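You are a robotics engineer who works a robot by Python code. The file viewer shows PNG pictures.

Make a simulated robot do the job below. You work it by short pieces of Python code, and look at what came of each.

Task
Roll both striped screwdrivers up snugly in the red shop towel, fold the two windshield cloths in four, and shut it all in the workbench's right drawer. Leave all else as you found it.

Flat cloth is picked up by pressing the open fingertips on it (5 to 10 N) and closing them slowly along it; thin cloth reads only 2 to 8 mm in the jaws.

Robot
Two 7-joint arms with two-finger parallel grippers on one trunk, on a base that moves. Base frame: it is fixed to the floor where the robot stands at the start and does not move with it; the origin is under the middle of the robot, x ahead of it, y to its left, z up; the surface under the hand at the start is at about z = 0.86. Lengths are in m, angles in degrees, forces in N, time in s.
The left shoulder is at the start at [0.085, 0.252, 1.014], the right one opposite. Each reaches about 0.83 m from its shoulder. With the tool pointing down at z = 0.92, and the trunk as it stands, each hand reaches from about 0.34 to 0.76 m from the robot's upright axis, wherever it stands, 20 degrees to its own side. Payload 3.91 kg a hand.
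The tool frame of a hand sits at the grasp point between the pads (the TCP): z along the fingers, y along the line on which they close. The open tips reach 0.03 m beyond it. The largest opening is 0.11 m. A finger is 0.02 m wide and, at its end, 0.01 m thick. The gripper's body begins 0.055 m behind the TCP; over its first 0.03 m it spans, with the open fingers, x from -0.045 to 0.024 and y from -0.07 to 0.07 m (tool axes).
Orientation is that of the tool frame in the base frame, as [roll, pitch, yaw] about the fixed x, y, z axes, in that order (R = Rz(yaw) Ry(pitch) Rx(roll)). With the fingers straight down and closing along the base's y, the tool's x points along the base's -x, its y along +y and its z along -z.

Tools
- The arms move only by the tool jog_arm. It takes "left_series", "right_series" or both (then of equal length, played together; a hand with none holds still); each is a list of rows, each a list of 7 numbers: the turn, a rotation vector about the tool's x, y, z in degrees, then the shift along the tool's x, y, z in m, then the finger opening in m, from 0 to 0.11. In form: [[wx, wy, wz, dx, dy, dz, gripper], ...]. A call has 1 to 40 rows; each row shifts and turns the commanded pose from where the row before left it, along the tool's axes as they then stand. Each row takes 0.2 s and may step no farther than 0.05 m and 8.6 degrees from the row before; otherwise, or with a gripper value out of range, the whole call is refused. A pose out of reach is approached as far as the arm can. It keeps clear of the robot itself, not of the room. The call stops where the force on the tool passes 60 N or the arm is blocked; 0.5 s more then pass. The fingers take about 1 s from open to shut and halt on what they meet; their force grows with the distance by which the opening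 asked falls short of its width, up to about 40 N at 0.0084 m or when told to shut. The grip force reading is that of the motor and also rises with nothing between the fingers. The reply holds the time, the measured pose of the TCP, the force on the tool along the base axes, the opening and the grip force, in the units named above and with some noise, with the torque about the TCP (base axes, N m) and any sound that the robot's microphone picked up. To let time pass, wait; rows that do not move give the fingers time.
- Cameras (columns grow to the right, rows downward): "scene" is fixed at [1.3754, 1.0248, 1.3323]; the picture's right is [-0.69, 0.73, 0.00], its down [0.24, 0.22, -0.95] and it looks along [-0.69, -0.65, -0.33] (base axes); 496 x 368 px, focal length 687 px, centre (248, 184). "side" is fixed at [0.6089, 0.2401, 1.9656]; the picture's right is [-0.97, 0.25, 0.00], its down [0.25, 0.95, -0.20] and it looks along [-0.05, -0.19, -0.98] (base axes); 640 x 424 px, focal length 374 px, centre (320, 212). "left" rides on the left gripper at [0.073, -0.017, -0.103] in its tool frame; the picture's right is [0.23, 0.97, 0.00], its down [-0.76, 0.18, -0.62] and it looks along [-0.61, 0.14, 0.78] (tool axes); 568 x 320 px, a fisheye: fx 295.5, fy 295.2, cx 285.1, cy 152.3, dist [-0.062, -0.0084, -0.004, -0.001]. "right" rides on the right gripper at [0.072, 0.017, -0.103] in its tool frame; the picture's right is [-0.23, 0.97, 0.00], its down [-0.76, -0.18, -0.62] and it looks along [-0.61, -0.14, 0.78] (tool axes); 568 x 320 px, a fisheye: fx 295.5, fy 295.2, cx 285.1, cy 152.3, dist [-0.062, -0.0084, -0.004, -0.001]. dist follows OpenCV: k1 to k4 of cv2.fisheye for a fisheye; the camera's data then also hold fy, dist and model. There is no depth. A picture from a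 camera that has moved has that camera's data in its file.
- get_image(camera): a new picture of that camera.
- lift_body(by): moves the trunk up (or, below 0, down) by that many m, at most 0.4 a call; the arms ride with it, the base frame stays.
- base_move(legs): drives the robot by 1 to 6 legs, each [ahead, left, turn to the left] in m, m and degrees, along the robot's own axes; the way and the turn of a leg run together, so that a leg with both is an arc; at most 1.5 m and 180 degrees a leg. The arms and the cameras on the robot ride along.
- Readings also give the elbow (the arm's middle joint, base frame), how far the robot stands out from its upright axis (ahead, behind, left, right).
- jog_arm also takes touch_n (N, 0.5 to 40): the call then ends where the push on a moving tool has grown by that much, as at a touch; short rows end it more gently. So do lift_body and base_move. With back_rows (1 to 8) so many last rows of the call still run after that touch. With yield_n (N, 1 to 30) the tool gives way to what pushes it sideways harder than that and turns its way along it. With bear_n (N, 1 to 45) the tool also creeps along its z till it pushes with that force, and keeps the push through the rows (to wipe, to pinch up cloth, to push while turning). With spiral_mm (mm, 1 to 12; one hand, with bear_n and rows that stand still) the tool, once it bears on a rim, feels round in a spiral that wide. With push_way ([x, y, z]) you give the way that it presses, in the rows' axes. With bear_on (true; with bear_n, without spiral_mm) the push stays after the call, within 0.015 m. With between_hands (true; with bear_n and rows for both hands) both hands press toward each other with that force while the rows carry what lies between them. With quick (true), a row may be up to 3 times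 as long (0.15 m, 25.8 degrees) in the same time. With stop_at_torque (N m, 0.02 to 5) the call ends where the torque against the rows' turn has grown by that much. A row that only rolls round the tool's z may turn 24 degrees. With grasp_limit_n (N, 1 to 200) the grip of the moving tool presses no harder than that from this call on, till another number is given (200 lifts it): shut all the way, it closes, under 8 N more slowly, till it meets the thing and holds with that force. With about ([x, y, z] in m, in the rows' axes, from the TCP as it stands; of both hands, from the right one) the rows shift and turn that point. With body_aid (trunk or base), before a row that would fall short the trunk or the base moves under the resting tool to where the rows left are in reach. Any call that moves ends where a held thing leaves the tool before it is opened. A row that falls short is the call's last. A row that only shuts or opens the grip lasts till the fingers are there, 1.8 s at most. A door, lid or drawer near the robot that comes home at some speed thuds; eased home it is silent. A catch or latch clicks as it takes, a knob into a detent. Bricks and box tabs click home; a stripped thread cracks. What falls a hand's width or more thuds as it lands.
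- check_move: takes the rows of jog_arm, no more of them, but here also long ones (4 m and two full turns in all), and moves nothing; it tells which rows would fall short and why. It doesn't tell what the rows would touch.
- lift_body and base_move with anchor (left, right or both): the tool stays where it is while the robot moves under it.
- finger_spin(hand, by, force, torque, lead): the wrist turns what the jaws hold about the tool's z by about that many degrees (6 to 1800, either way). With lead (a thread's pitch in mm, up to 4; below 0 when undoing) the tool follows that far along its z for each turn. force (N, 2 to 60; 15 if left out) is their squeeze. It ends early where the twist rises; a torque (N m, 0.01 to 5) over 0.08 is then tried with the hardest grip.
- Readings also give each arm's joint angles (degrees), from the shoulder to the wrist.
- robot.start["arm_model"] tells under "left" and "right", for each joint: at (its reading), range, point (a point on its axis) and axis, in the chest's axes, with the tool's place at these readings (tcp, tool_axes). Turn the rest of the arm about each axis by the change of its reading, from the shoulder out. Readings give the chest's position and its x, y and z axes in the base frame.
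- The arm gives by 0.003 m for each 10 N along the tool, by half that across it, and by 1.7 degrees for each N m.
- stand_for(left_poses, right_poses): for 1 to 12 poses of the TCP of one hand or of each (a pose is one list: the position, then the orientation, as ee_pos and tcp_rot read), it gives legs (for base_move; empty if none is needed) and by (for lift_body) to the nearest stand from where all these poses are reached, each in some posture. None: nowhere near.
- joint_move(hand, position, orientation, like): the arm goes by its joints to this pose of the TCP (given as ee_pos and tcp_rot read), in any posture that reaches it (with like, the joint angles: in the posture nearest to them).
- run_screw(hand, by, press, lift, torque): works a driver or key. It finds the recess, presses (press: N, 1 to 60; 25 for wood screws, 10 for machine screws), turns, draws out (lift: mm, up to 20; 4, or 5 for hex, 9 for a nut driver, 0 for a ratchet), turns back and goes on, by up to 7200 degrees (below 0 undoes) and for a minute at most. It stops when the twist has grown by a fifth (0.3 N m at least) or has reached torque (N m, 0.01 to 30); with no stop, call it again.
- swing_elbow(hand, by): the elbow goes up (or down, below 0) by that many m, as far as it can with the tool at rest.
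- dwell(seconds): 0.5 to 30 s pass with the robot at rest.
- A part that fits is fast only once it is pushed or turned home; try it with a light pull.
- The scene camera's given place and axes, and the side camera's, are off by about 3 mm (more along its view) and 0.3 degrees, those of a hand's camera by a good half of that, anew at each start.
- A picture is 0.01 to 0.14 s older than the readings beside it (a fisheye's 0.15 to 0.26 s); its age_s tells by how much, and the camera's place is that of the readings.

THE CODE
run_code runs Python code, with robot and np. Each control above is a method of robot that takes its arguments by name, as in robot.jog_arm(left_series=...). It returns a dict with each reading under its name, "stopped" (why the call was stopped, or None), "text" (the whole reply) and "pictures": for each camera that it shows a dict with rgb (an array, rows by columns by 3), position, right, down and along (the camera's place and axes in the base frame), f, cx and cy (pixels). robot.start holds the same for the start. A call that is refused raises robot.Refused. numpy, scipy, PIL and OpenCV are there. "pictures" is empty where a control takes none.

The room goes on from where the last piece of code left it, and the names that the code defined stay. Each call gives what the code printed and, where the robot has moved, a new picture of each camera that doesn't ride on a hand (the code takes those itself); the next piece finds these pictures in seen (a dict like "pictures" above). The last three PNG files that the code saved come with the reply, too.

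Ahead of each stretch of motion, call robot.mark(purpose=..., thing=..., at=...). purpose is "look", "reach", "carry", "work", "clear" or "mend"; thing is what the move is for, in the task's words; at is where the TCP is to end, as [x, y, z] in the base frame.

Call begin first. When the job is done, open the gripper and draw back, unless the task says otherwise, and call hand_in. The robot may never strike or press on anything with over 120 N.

Request:
begin()

```text
The code runs in /workdir/runs/start0.
time_s: 0.0
left_ee_pos: [0.3877, 0.4677, 0.9814]
left_tcp_rot: [-179.7, -0.4, 179.8]
left_wrist_force: [0.0, 0.0, 0.0]
left_torque: [0.0, 0.0, 0.0]
left_opening: 0.1099
left_grasp_force: 0.0
left_joint angles: [44.1, 116.3, 0.1, 112.7, 118.1, -89.0, 20.0]
left_elbow: [0.0911, 0.55, 1.1642]
right_ee_pos: [0.3665, -0.2295, 1.0775]
right_tcp_rot: [179.8, 0.5, -179.8]
right_wrist_force: [0.0, 0.0, 0.0]
right_torque: [0.0, 0.0, 0.0]
right_opening: 0.1099
right_grasp_force: 0.2
right_joint angles: [23.0, 137.6, 45.1, 118.7, -38.1, 85.7, -128.4]
right_elbow: [0.16, -0.4611, 1.2642]
trunk travel left (down, up): [-0.273, 0.241]
robot x, y, heading: [0.0002, -0.0031, -0.1]
stands out: [0.44, 0.32, 0.63, 0.54]
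chest position: [0.0688, -0.0001, 1.0253]
chest axes: [[0.8193, 0.0, -0.5734], [0.0, 1.0, 0.0], [0.5734, 0.0, 0.8193]]
at 0 s; pictures: scene, side
```

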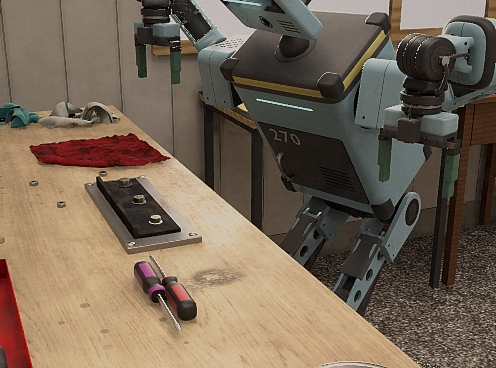

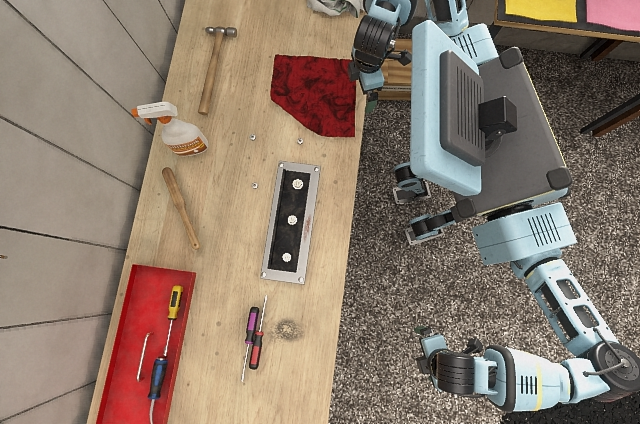

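```python
from PIL import Image
import cv2, os
print(os.getcwd())
print(robot.start.keys())
def save(p, name, s=2):
    im = Image.fromarray(np.asarray(p['rgb']).astype(np.uint8))
    im = im.resize((int(im.width*s), int(im.height*s)), Image.LANCZOS)
    im.save(name)
P={}
for c in ['scene','side','left','right']:
    r = robot.get_image(camera=c)
    P[c]=r['pictures'][c]
    print(c, {k:v for k,v in P[c].items() if k!='rgb'})
save(P['side'],'side.png',2.5); save(P['left'],'left.png',2); save(P['right'],'right.png',2)
print(robot.start['arm_model'])
print([m for m in dir(robot) if not m.startswith('_')])
```

```text
/workdir/runs/start0
dict_keys(['stopped', 'text', 'time_s', 'left_ee_pos', 'left_tcp_rot', 'left_wrist_force', 'left_torque', 'left_opening', 'left_grasp_force', 'left_joint angles', 'left_elbow', 'right_ee_pos', 'right_tcp_rot', 'right_wrist_force', 'right_torque', 'right_opening', 'right_grasp_force', 'right_joint angles', 'right_elbow', 'trunk travel left (down, up)', 'robot x, y, heading', 'stands out', 'chest position', 'chest axes', 'pictures', 'arm_model'])
scene {'position': array([1.3754, 1.0248, 1.3323]), 'right': array([-0.686 ,  0.7276,  0.    ]), 'down': array([ 0.2372,  0.2236, -0.9454]), 'along': array([-0.6878, -0.6485, -0.326 ]), 'f': 686.7, 'cx': 248.0, 'cy': 184.0, 'age_s': 0.091}
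side {'position': array([0.6089, 0.2401, 1.9656]), 'right': array([-0.9676,  0.2524,  0.    ]), 'down': array([ 0.2475,  0.9487, -0.197 ]), 'along': array([-0.0497, -0.1906, -0.9804]), 'f': 374.3, 'cx': 320.0, 'cy': 212.0, 'age_s': 0.063}
left {'position': array([0.315 , 0.4518, 1.086 ]), 'right': array([-0.2233,  0.9747, -0.0041]), 'down': array([0.7666, 0.1783, 0.617 ]), 'along': array([ 0.6021,  0.1346, -0.7869]), 'f': 295.5, 'cx': 285.1, 'cy': 152.3, 'fy': 295.2, 'dist': array([-0.062 , -0.0084, -0.004 , -0.001 ]), 'model': 'fisheye', 'age_s': 0.179}
right {'position': array([ 0.2942, -0.2124,  1.1793]), 'right': array([0.2239, 0.9746, 0.0062]), 'down': array([ 0.7569, -0.1778,  0.6289]), 'along': array([ 0.6141, -0.136 , -0.7774]), 'f': 295.5, 'cx': 285.1, 'cy': 152.3, 'fy': 295.2, 'dist': array([-0.062 , -0.0084, -0.004 , -0.001 ]), 'model': 'fisheye', 'age_s': 0.192}
{'left': {'at': [44.08, 116.28, 0.1, 112.67, 118.15, -89.02, 20.01], 'range': [[-66.0, 170.0], [-23.0, 147.0], [-147.0, 147.0], [2.0, 144.0], [-164.0, 164.0], [-115.0, 115.0], [-172.0, 172.0]], 'point': [[0.02, 0.182, 0.0], [0.02, 0.252, 0.0], [-0.0107, 0.3415, 0.0318], [-0.061, 0.5504, 0.1267], [0.0155, 0.5412, 0.1947], [0.1786, 0.4688, 0.3034], [0.2098, 0.4685, 0.2582]], 'axis': [[0.0, -1.0, 0.0], [0.7184, 0.0, 0.6956], [0.3079, -0.8967, -0.318], [0.625, 0.4427, -0.643], [-0.7806, 0.3464, -0.5203], [-0.2881, -0.9381, -0.1923], [-0.568, 0.0057, 0.823]], 'slides': [False, False, False, False, False, False, False], 'tcp': [0.2865, 0.4677, 0.1471], 'tool_axes': [[-0.823, 0.0043, -0.568], [0.0068, 1.0, -0.0023], [0.568, -0.0057, -0.823]]}, 'right': {'at': [23.03, 137.61, 45.14, 118.75, -38.08, 85.73, -128.44], 'range': [[-66.0, 170.0], [-23.0, 147.0], [-147.0, 147.0], [2.0, 144.0], [-164.0, 164.0], [-115.0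, 115.0], [-172.0, 172.0]], 'point': [[0.02, -0.182, 0.0], [0.02, -0.252, 0.0], [-0.0088, -0.3193, 0.0679], [-0.0623, -0.4607, 0.2477], [-0.0097, -0.3939, 0.3054], [0.1039, -0.2302, 0.3682], [0.1359, -0.23, 0.3235]], 'axis': [[0.0, -1.0, 0.0], [-0.9203, 0.0, -0.3912], [-0.2889, -0.6742, 0.6797], [-0.8384, 0.5209, 0.1603], [0.5441, 0.7833, 0.3007], [-0.6408, 0.6193, -0.4536], [0.5806, 0.0043, -0.8142]], 'slides': [False, False, False, False, False, False, False], 'tcp': [0.2143, -0.2294, 0.2135], 'tool_axes': [[-0.8142, -0.0031, -0.5806], [-0.005, 1.0, 0.0017], [0.5806, 0.0043, -0.8142]]}}
['Refused', 'start']
at 0 s; pictures: side.png, left.png, right.png
```

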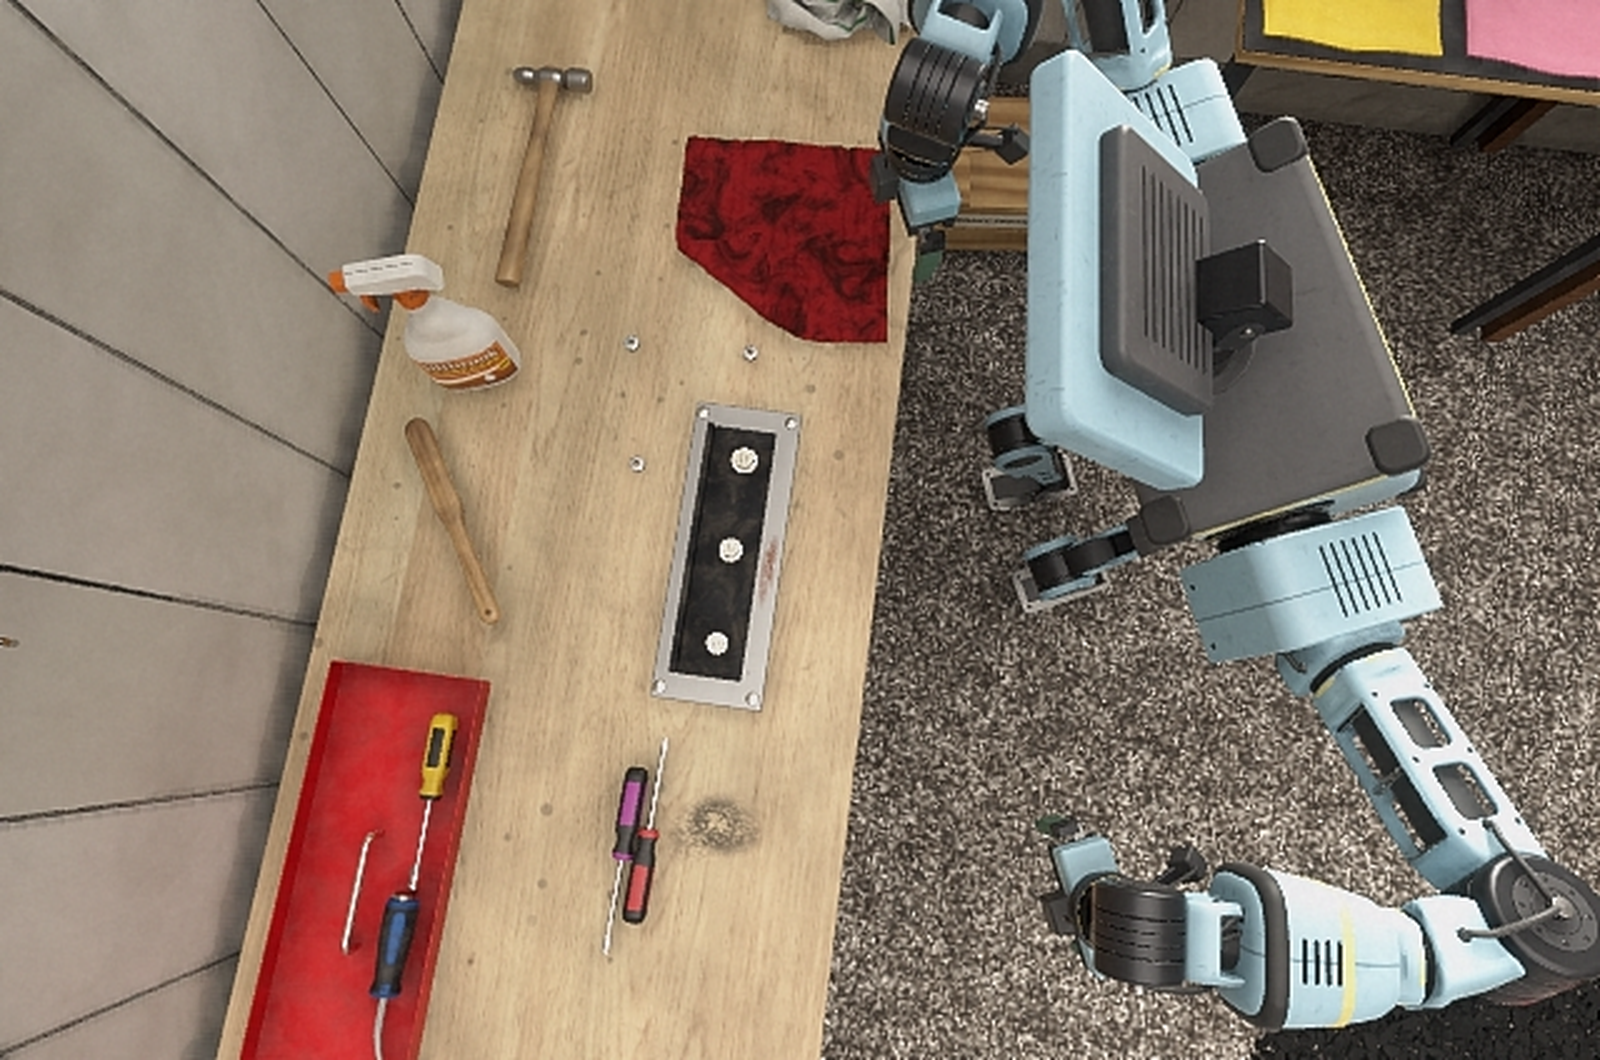

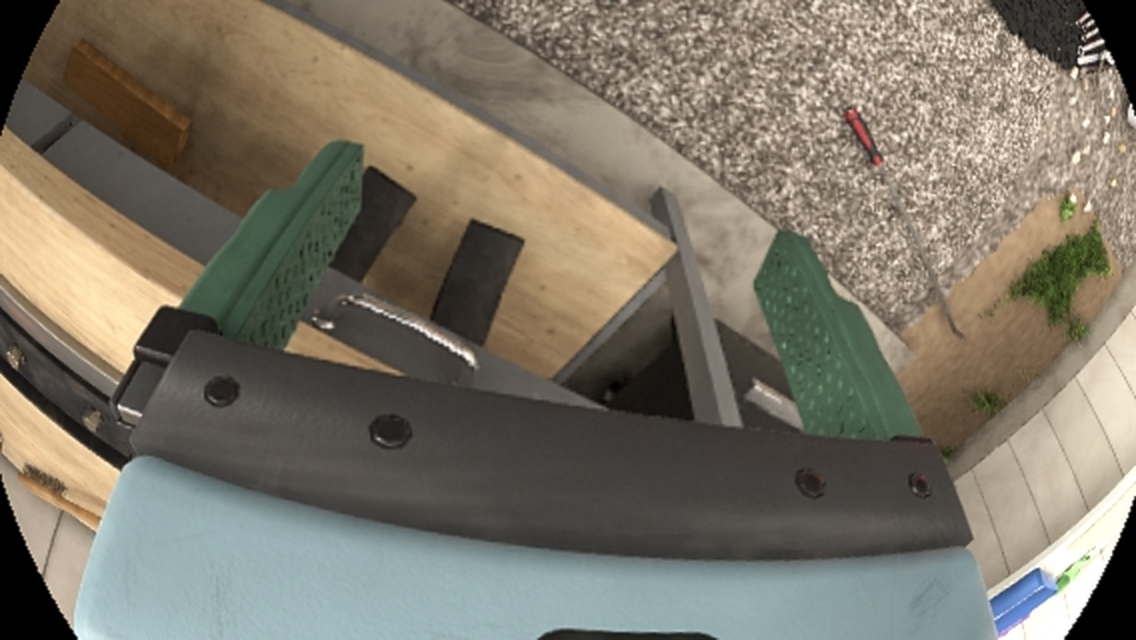

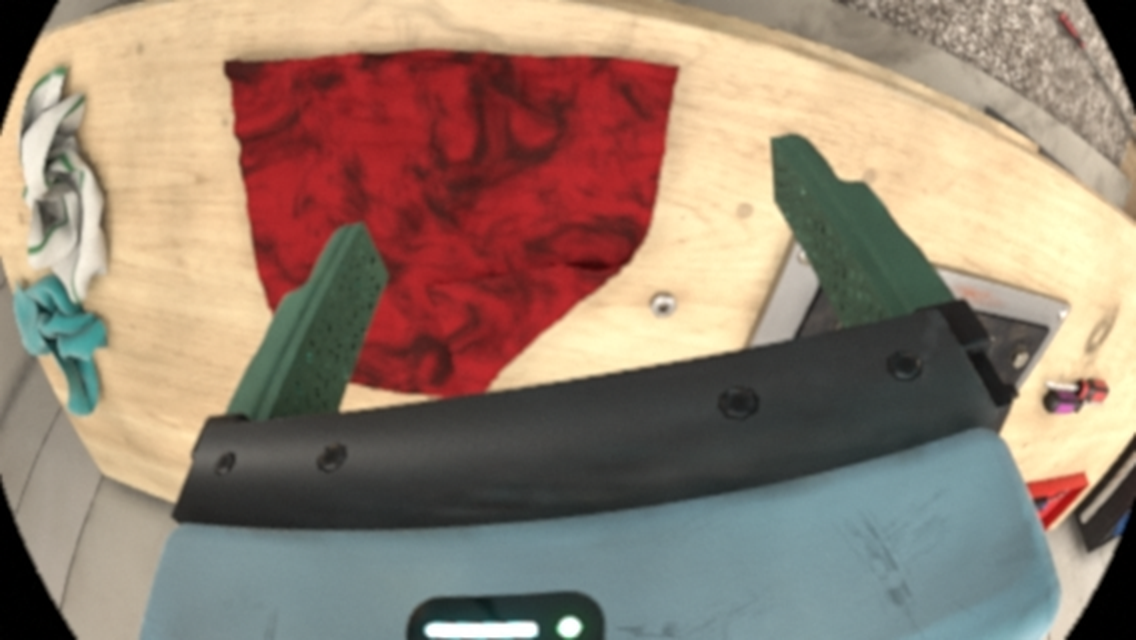

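```python
save(P['scene'],'scene.png',3)
def ray(p,u,v):
    if p.get('model')=='fisheye':
        K=np.array([[p['f'],0,p['cx']],[0,p['fy'],p['cy']],[0,0,1]])
        xd=(u-p['cx'])/p['f']; yd=(v-p['cy'])/p['fy']
        td=np.hypot(xd,yd); k=p['dist']; th=td
        for _ in range(30):
            f=th*(1+k[0]*th**2+k[1]*th**4+k[2]*th**6+k[3]*th**8)-td
            df=1+3*k[0]*th**2+5*k[1]*th**4+7*k[2]*th**6+9*k[3]*th**8
            th-=f/df
        if td<1e-9: d=np.array(p['along'])
        else: d=np.cos(th)*np.array(p['along'])+np.sin(th)*(xd/td*np.array(p['right'])+yd/td*np.array(p['down']))
    else:
        d=np.array(p['along'])+(u-p['cx'])/p['f']*np.array(p['right'])+(v-p['cy'])/p['f']*np.array(p['down'])
    return np.array(p['position']), d/np.linalg.norm(d)
def hit(p,u,v,z):
    o,d=ray(p,u,v); t=(z-o[2])/d[2]; return o+t*d
def proj(p,X):
    X=np.asarray(X,float); d=X-np.array(p['position'])
    x=d@np.array(p['right']); y=d@np.array(p['down']); z=d@np.array(p['along'])
    if p.get('model')=='fisheye':
        r=np.hypot(x,y); th=np.arctan2(r,z); k=p['dist']
        td=th*(1+k[0]*th**2+k[1]*th**4+k[2]*th**6+k[3]*th**8)
        r=np.maximum(r,1e-9)
        return np.stack([p['cx']+p['f']*td*x/r, p['cy']+p['fy']*td*y/r],-1)
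    return np.stack([p['cx']+p['f']*x/z, p['cy']+p['f']*y/z],-1)
def tri(*obs):
    A=np.zeros((3,3)); b=np.zeros(3)
    for p,u,v in obs:
        o,d=ray(p,u,v); M=np.eye(3)-np.outer(d,d); A+=M; b+=M@o
    X=np.linalg.solve(A,b)
    res=[np.linalg.norm(np.cross(X-ray(p,u,v)[0],ray(p,u,v)[1])) for p,u,v in obs]
    return X,res
def ortho(p,z,xr,yr,res=0.001,grid=0.05,name=None,interp=cv2.INTER_CUBIC):
    # top view: up = +x, left = +y
    xs=np.arange(xr[1],xr[0],-res); ys=np.arange(yr[1],yr[0],-res)
    X,Y=np.meshgrid(xs,ys,indexing='ij')
    uv=proj(p,np.stack([X,Y,np.full_like(X,z)],-1)).astype(np.float32)
    im=cv2.remap(np.asarray(p['rgb']).astype(np.uint8),uv[...,0],uv[...,1],interp)
    im=np.ascontiguousarray(im)
    if grid:
        ov=im.copy()
        for x in np.arange(np.ceil(xr[0]/grid)*grid,xr[1],grid):
            r=int(round((xr[1]-x)/res)); cv2.line(ov,(0,r),(im.shape[1],r),(0,255,255),1)
        for y in np.arange(np.ceil(yr[0]/grid)*grid,yr[1],grid):
            c=int(round((yr[1]-y)/res)); cv2.line(ov,(c,0),(c,im.shape[0]),(0,255,255),1)
        im=cv2.addWeighted(ov,0.35,im,0.65,0)
        for x in np.arange(np.ceil(xr[0]/grid)*grid,xr[1],grid):
            r=int(round((xr[1]-x)/res)); cv2.putText(im,'%.2f'%x,(2,r-2),0,0.4,(0,0,255),1)
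        for y in np.arange(np.ceil(yr[0]/grid)*grid,yr[1],grid):
            c=int(round((yr[1]-y)/res)); cv2.putText(im,'%.2f'%y,(c+2,12),0,0.4,(0,0,255),1)
    if name: Image.fromarray(im).save(name)
    return im
ortho(P['side'],0.86,(-0.3,1.3),(-0.8,0.8),0.00125,0.1,'o_side.png');
ortho(P['right'],0.86,(0.2,0.9),(-0.8,0.2),0.0008,0.05,'o_r.png');
```

```text
at 0 s; pictures: scene.png, o_side.png, o_r.png
```

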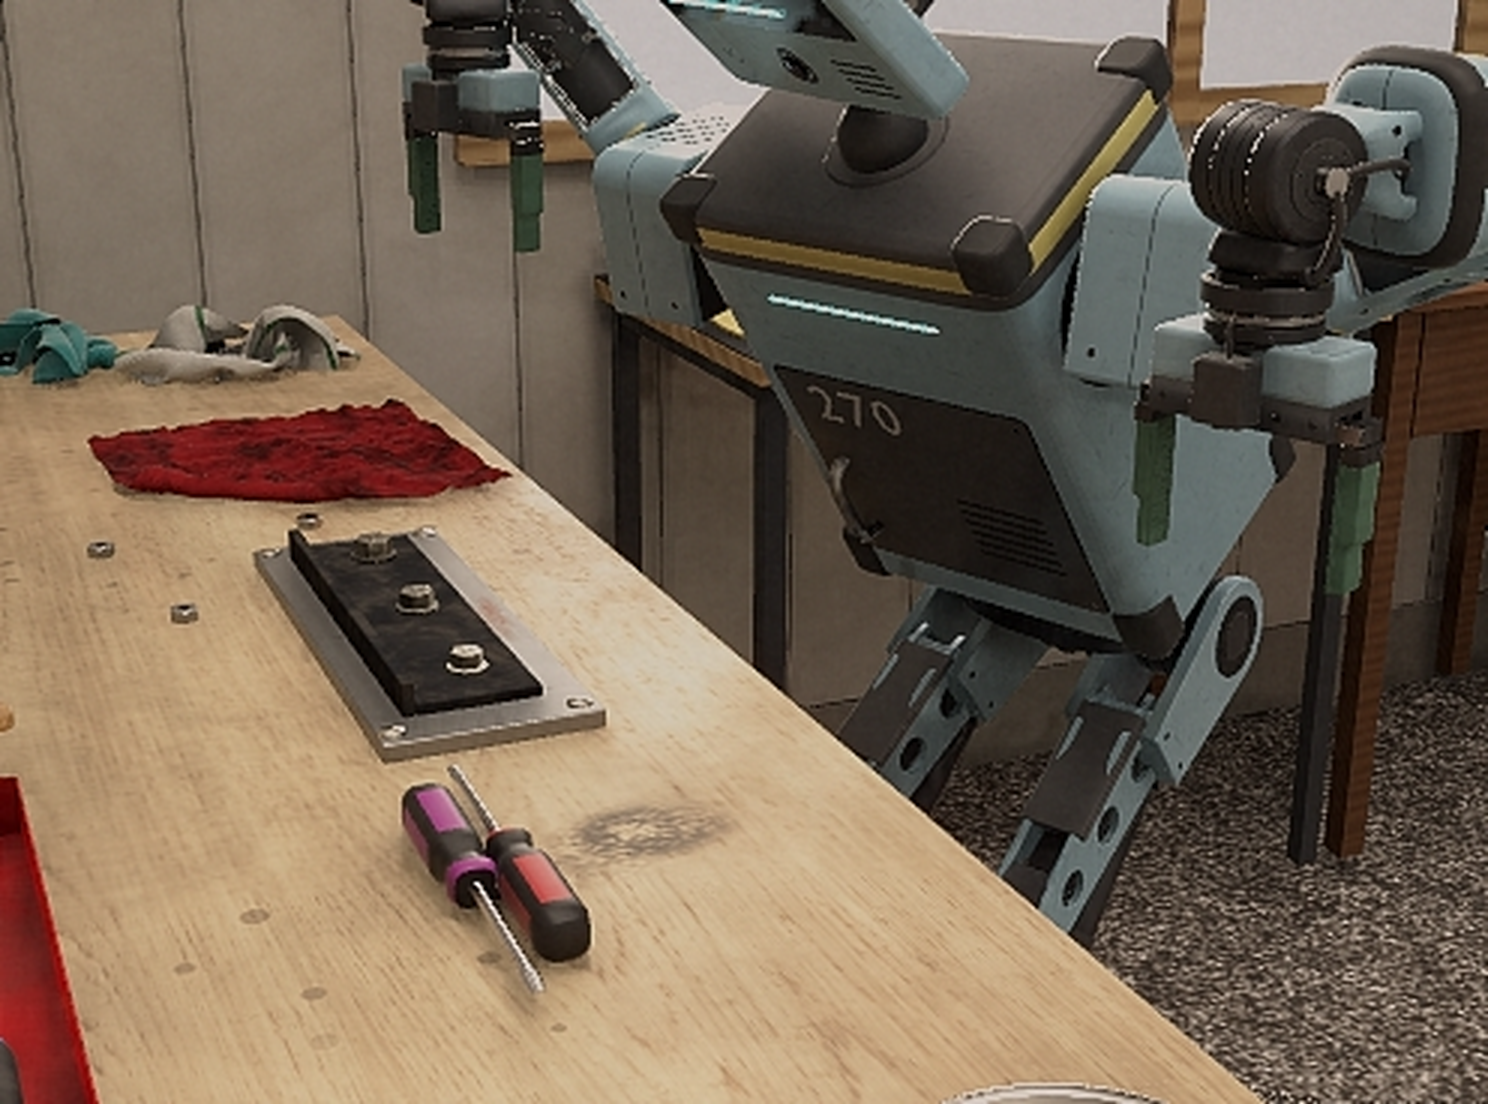

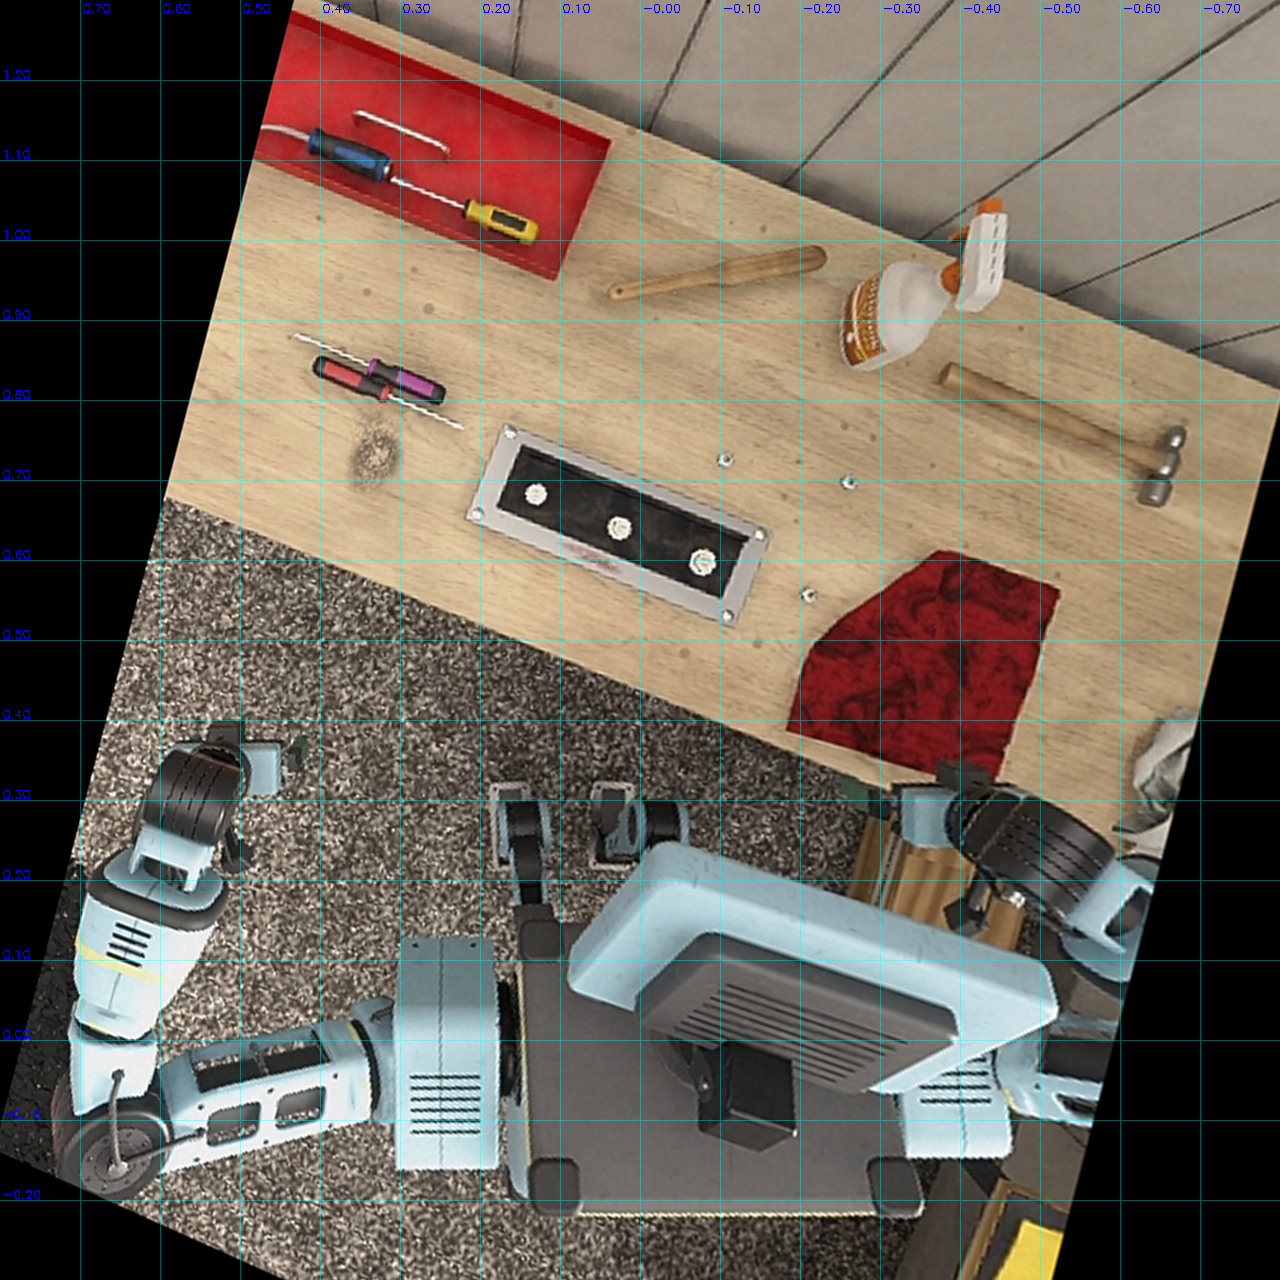

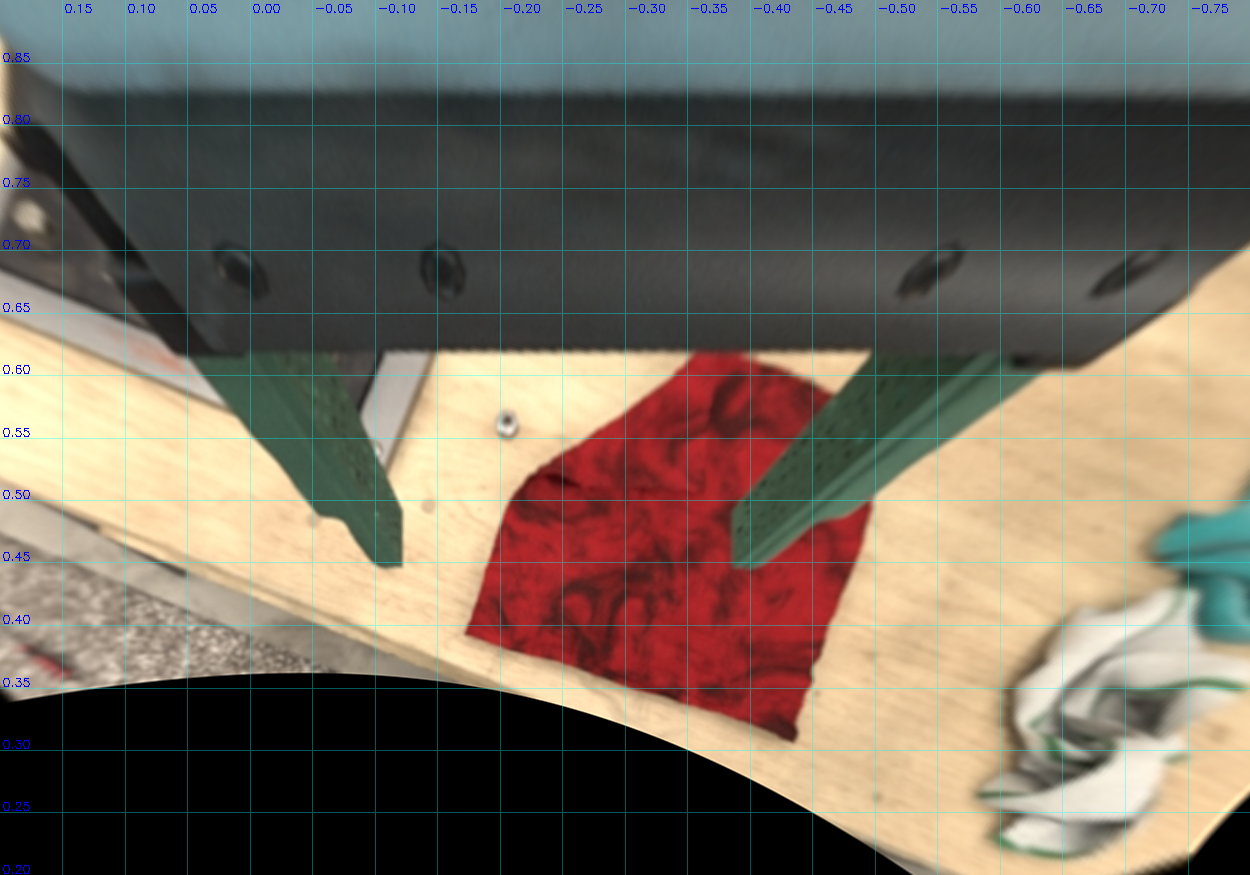

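```python
def avg(c,n=6):
    ps=[robot.get_image(camera=c)['pictures'][c] for _ in range(n)]
    p=dict(ps[-1]); p['rgb']=np.mean([q['rgb'].astype(float) for q in ps],0).round().astype(np.uint8); return p
def crop(p,box,name,s=5,gamma=1.0):
    a=np.asarray(p['rgb'])[box[1]:box[3],box[0]:box[2]].astype(float)
    a=(255*(a/255)**gamma).astype(np.uint8)
    Image.fromarray(a).resize((int(a.shape[1]*s),int(a.shape[0]*s)),Image.BICUBIC).save(name)
S0=avg('side'); C0=avg('scene'); R0=avg('right'); L0=avg('left')
crop(S0,(250,0,450,160),'a.png',7,0.7)
crop(S0,(440,0,640,160),'b.png',7,0.7)
crop(C0,(0,80,260,200),'c.png',6,0.7)
print(robot.get_image(camera='side')['time_s'] if 'time_s' in robot.get_image(camera='side') else '')
```

```text
at 0 s; pictures: a.png, b.png, c.png
```

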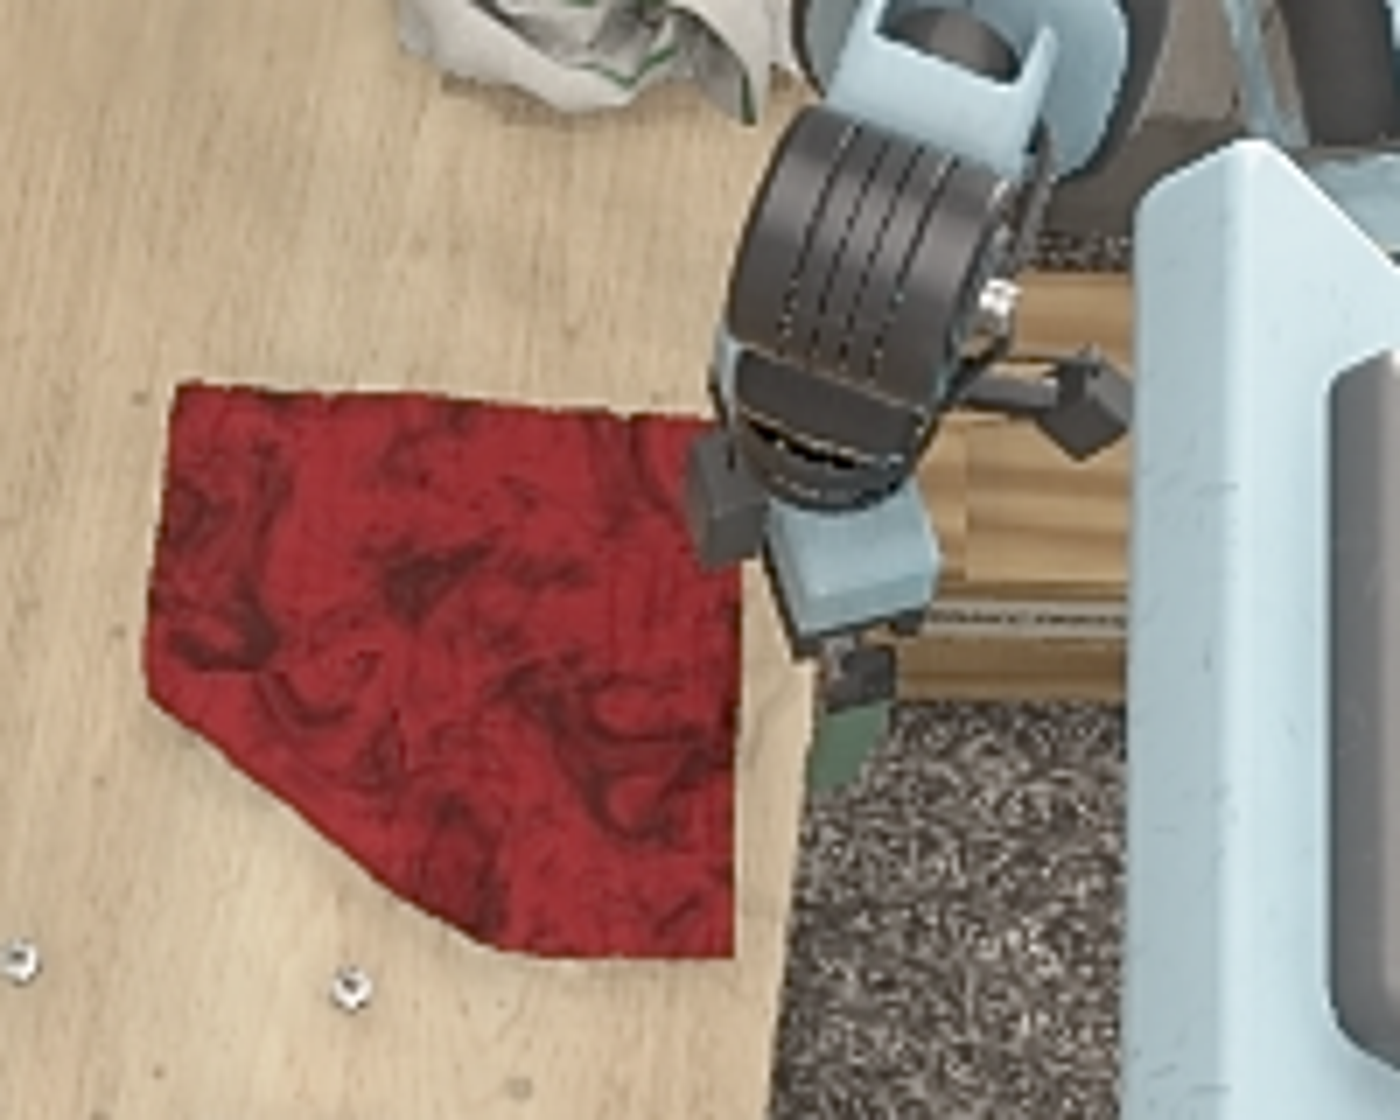

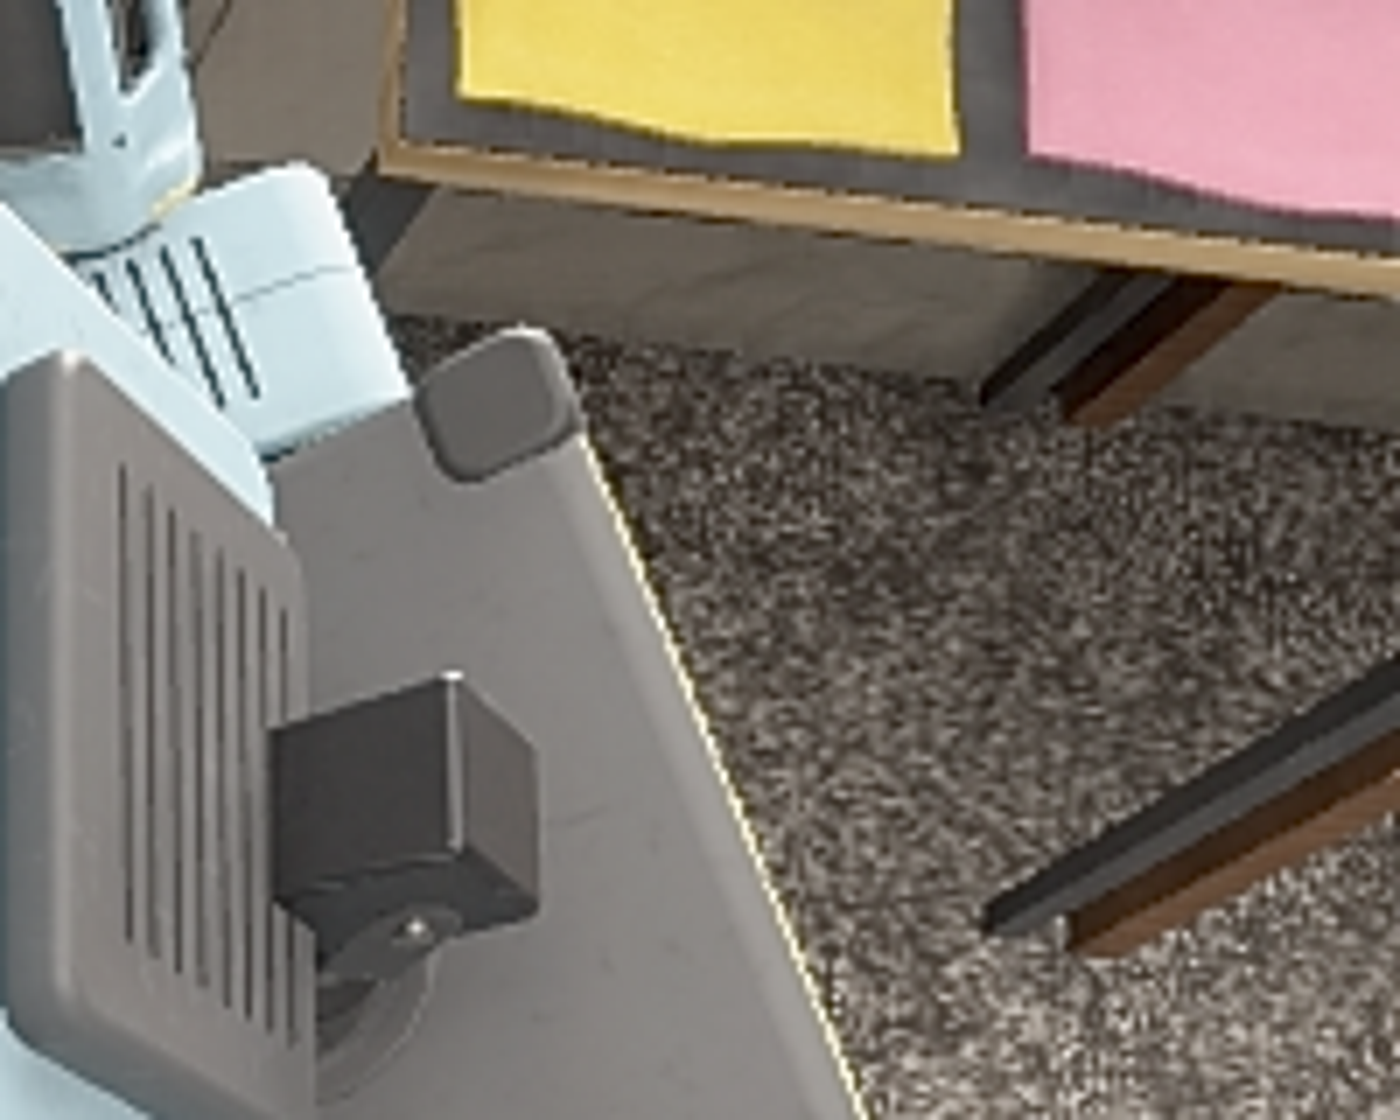

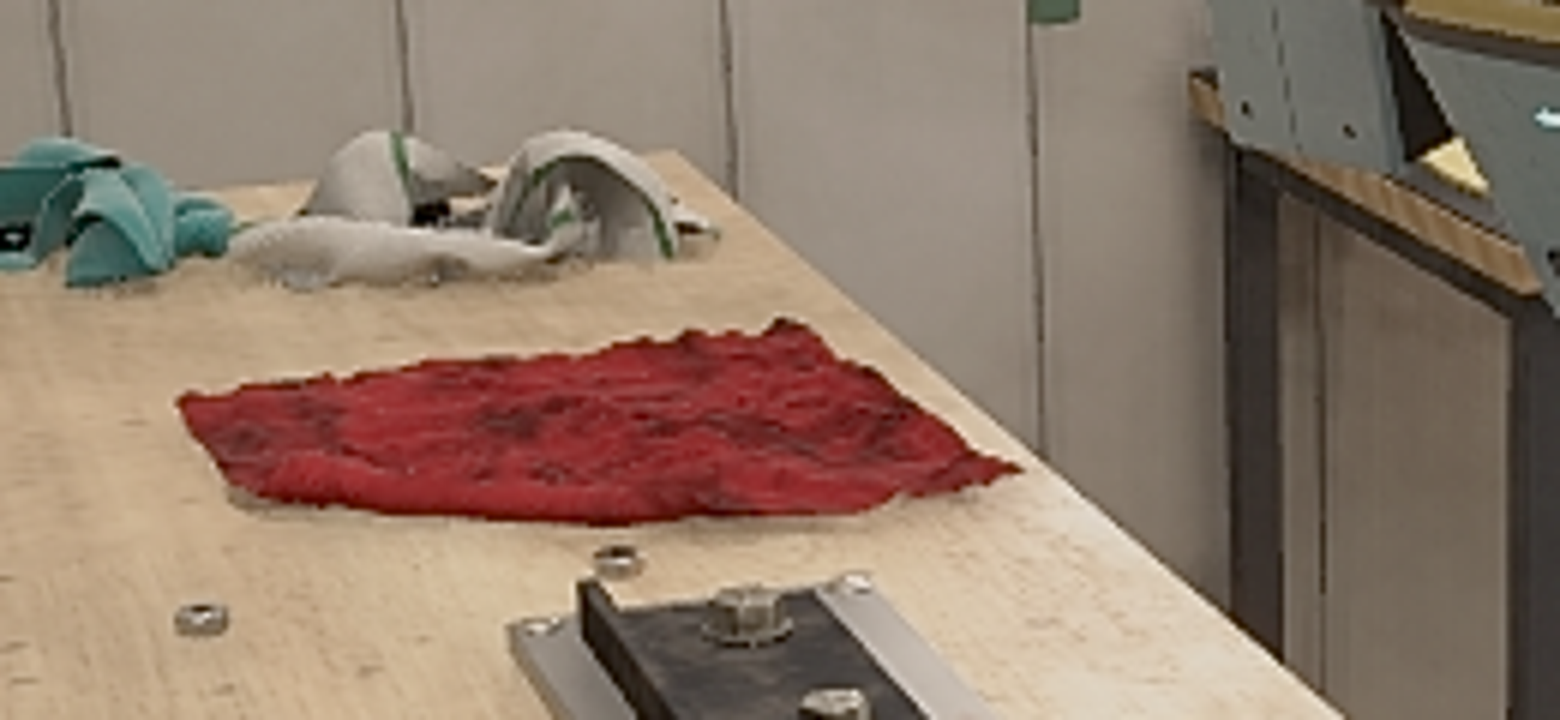

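```python
np.set_printoptions(precision=4,suppress=True)
print('floor pts')
for n,(u,v) in dict(leg_far=(581,57),leg_near=(581,133),brown_far=(593,60),brown_near=(593,135),wallA=(497,45),wallB=(640,61),crateA=(378,100),crateB=(410,100),crateC=(400,39)).items():
    print(n,hit(S0,u,v,0))
print('scene floor', hit(C0,433,287,0), hit(C0,448,285,0), hit(C0,484,224,0))
for z in (0.7,0.75,0.8,0.85,0.9):
    print(z, hit(S0,495,21,z), hit(S0,640,37,z), 'yellow', hit(S0,506,14,z), hit(S0,577,22,z),'pink',hit(S0,587,22,z), proj(C0,hit(S0,495,21,z)), proj(C0,hit(S0,506,14,z)))
# bench height from nuts
print(tri((S0,300.3,141.3),(C0,102.7,173.3)))
print(tri((S0,252.5,137.3),(C0,33.5,183)))
print(tri((S0,254.8,185.8),(C0,61.3,204.2)))
print(tri((S0,300.3,141.3),(R0,331.5,152)))
print('towel', tri((S0,354.8,136.7),(C0,170,158)), tri((S0,275.5,54.8),(C0,29.8,146.5)),tri((S0,354.8,136.7),(R0,339,34)))
save(L0,'left.png',2.5)
crop(R0,(100,10,360,210),'a.png',6,0.7)
```

```text
floor pts
leg_far [-1.1994 -0.651   0.    ]
leg_near [-1.0172 -0.2097  0.    ]
brown_far [-1.2596 -0.6151  0.    ]
brown_near [-1.0774 -0.1817 -0.    ]
wallA [-0.7515 -0.849   0.    ]
wallB [-1.5222 -0.54    0.    ]
crateA [ 0.0251 -0.6886  0.    ]
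crateB [-0.1514 -0.6426 -0.    ]
crateC [-0.2109 -1.0311  0.    ]
scene floor [-1.0085 -0.1683  0.    ] [-1.0675 -0.1317  0.    ] [-1.8053 -0.3227  0.    ]
0.7 [-0.295  -0.5607  0.7   ] [-0.8054 -0.356   0.7   ] yellow [-0.3465 -0.5789  0.7   ] [-0.5982 -0.477   0.7   ] pink [-0.6354 -0.4673  0.7   ] [245.7797 139.9307] [252.0584 136.1784]
0.75 [-0.2593 -0.529   0.75  ] [-0.7495 -0.3324  0.75  ] yellow [-0.3088 -0.5466  0.75  ] [-0.5505 -0.4487  0.75  ] pink [-0.5862 -0.4394  0.75  ] [245.2838 129.3823] [251.4851 125.8845]
0.8 [-0.2235 -0.4974  0.8   ] [-0.6936 -0.3089  0.8   ] yellow [-0.271  -0.5142  0.8   ] [-0.5028 -0.4204  0.8   ] pink [-0.537  -0.4115  0.8   ] [244.7609 118.2611] [250.8802 115.0254]
0.85 [-0.1878 -0.4657  0.85  ] [-0.6378 -0.2853  0.85  ] yellow [-0.2333 -0.4819  0.85  ] [-0.4551 -0.392   0.85  ] pink [-0.4879 -0.3835  0.85  ] [244.2088 106.5191] [250.2412 103.5534]
0.9 [-0.1521 -0.4341  0.9   ] [-0.5819 -0.2618  0.9   ] yellow [-0.1955 -0.4495  0.9   ] [-0.4074 -0.3637  0.9   ] pink [-0.4387 -0.3556  0.9   ] [243.625   94.1029] [249.5651  91.4149]
(array([ 0.5504, -0.204 ,  0.8607]), [np.float64(0.0067896427614069525), np.float64(0.006789642761406864)])
(array([ 0.6915, -0.2539,  0.8621]), [np.float64(0.007176840859453646), np.float64(0.007176840859453342)])
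(array([ 0.72  , -0.0998,  0.8614]), [np.float64(0.005968882829775534), np.float64(0.005968882829775674)])
(array([ 0.5556, -0.2055,  0.8668]), [np.float64(0.0007109818434747246), np.float64(0.000710981843474683)])
towel (array([ 0.3819, -0.1738,  0.8646]), [np.float64(0.007264514012269578), np.float64(0.00726451401226952)]) (array([ 0.554 , -0.512 ,  0.8643]), [np.float64(0.009773971865162425), np.float64(0.00977397186516235)]) (array([ 0.3893, -0.1739,  0.8767]), [np.float64(0.0004049753866202976), np.float64(0.0004049753866202859)])
at 0 s; pictures: left.png, a.png
```

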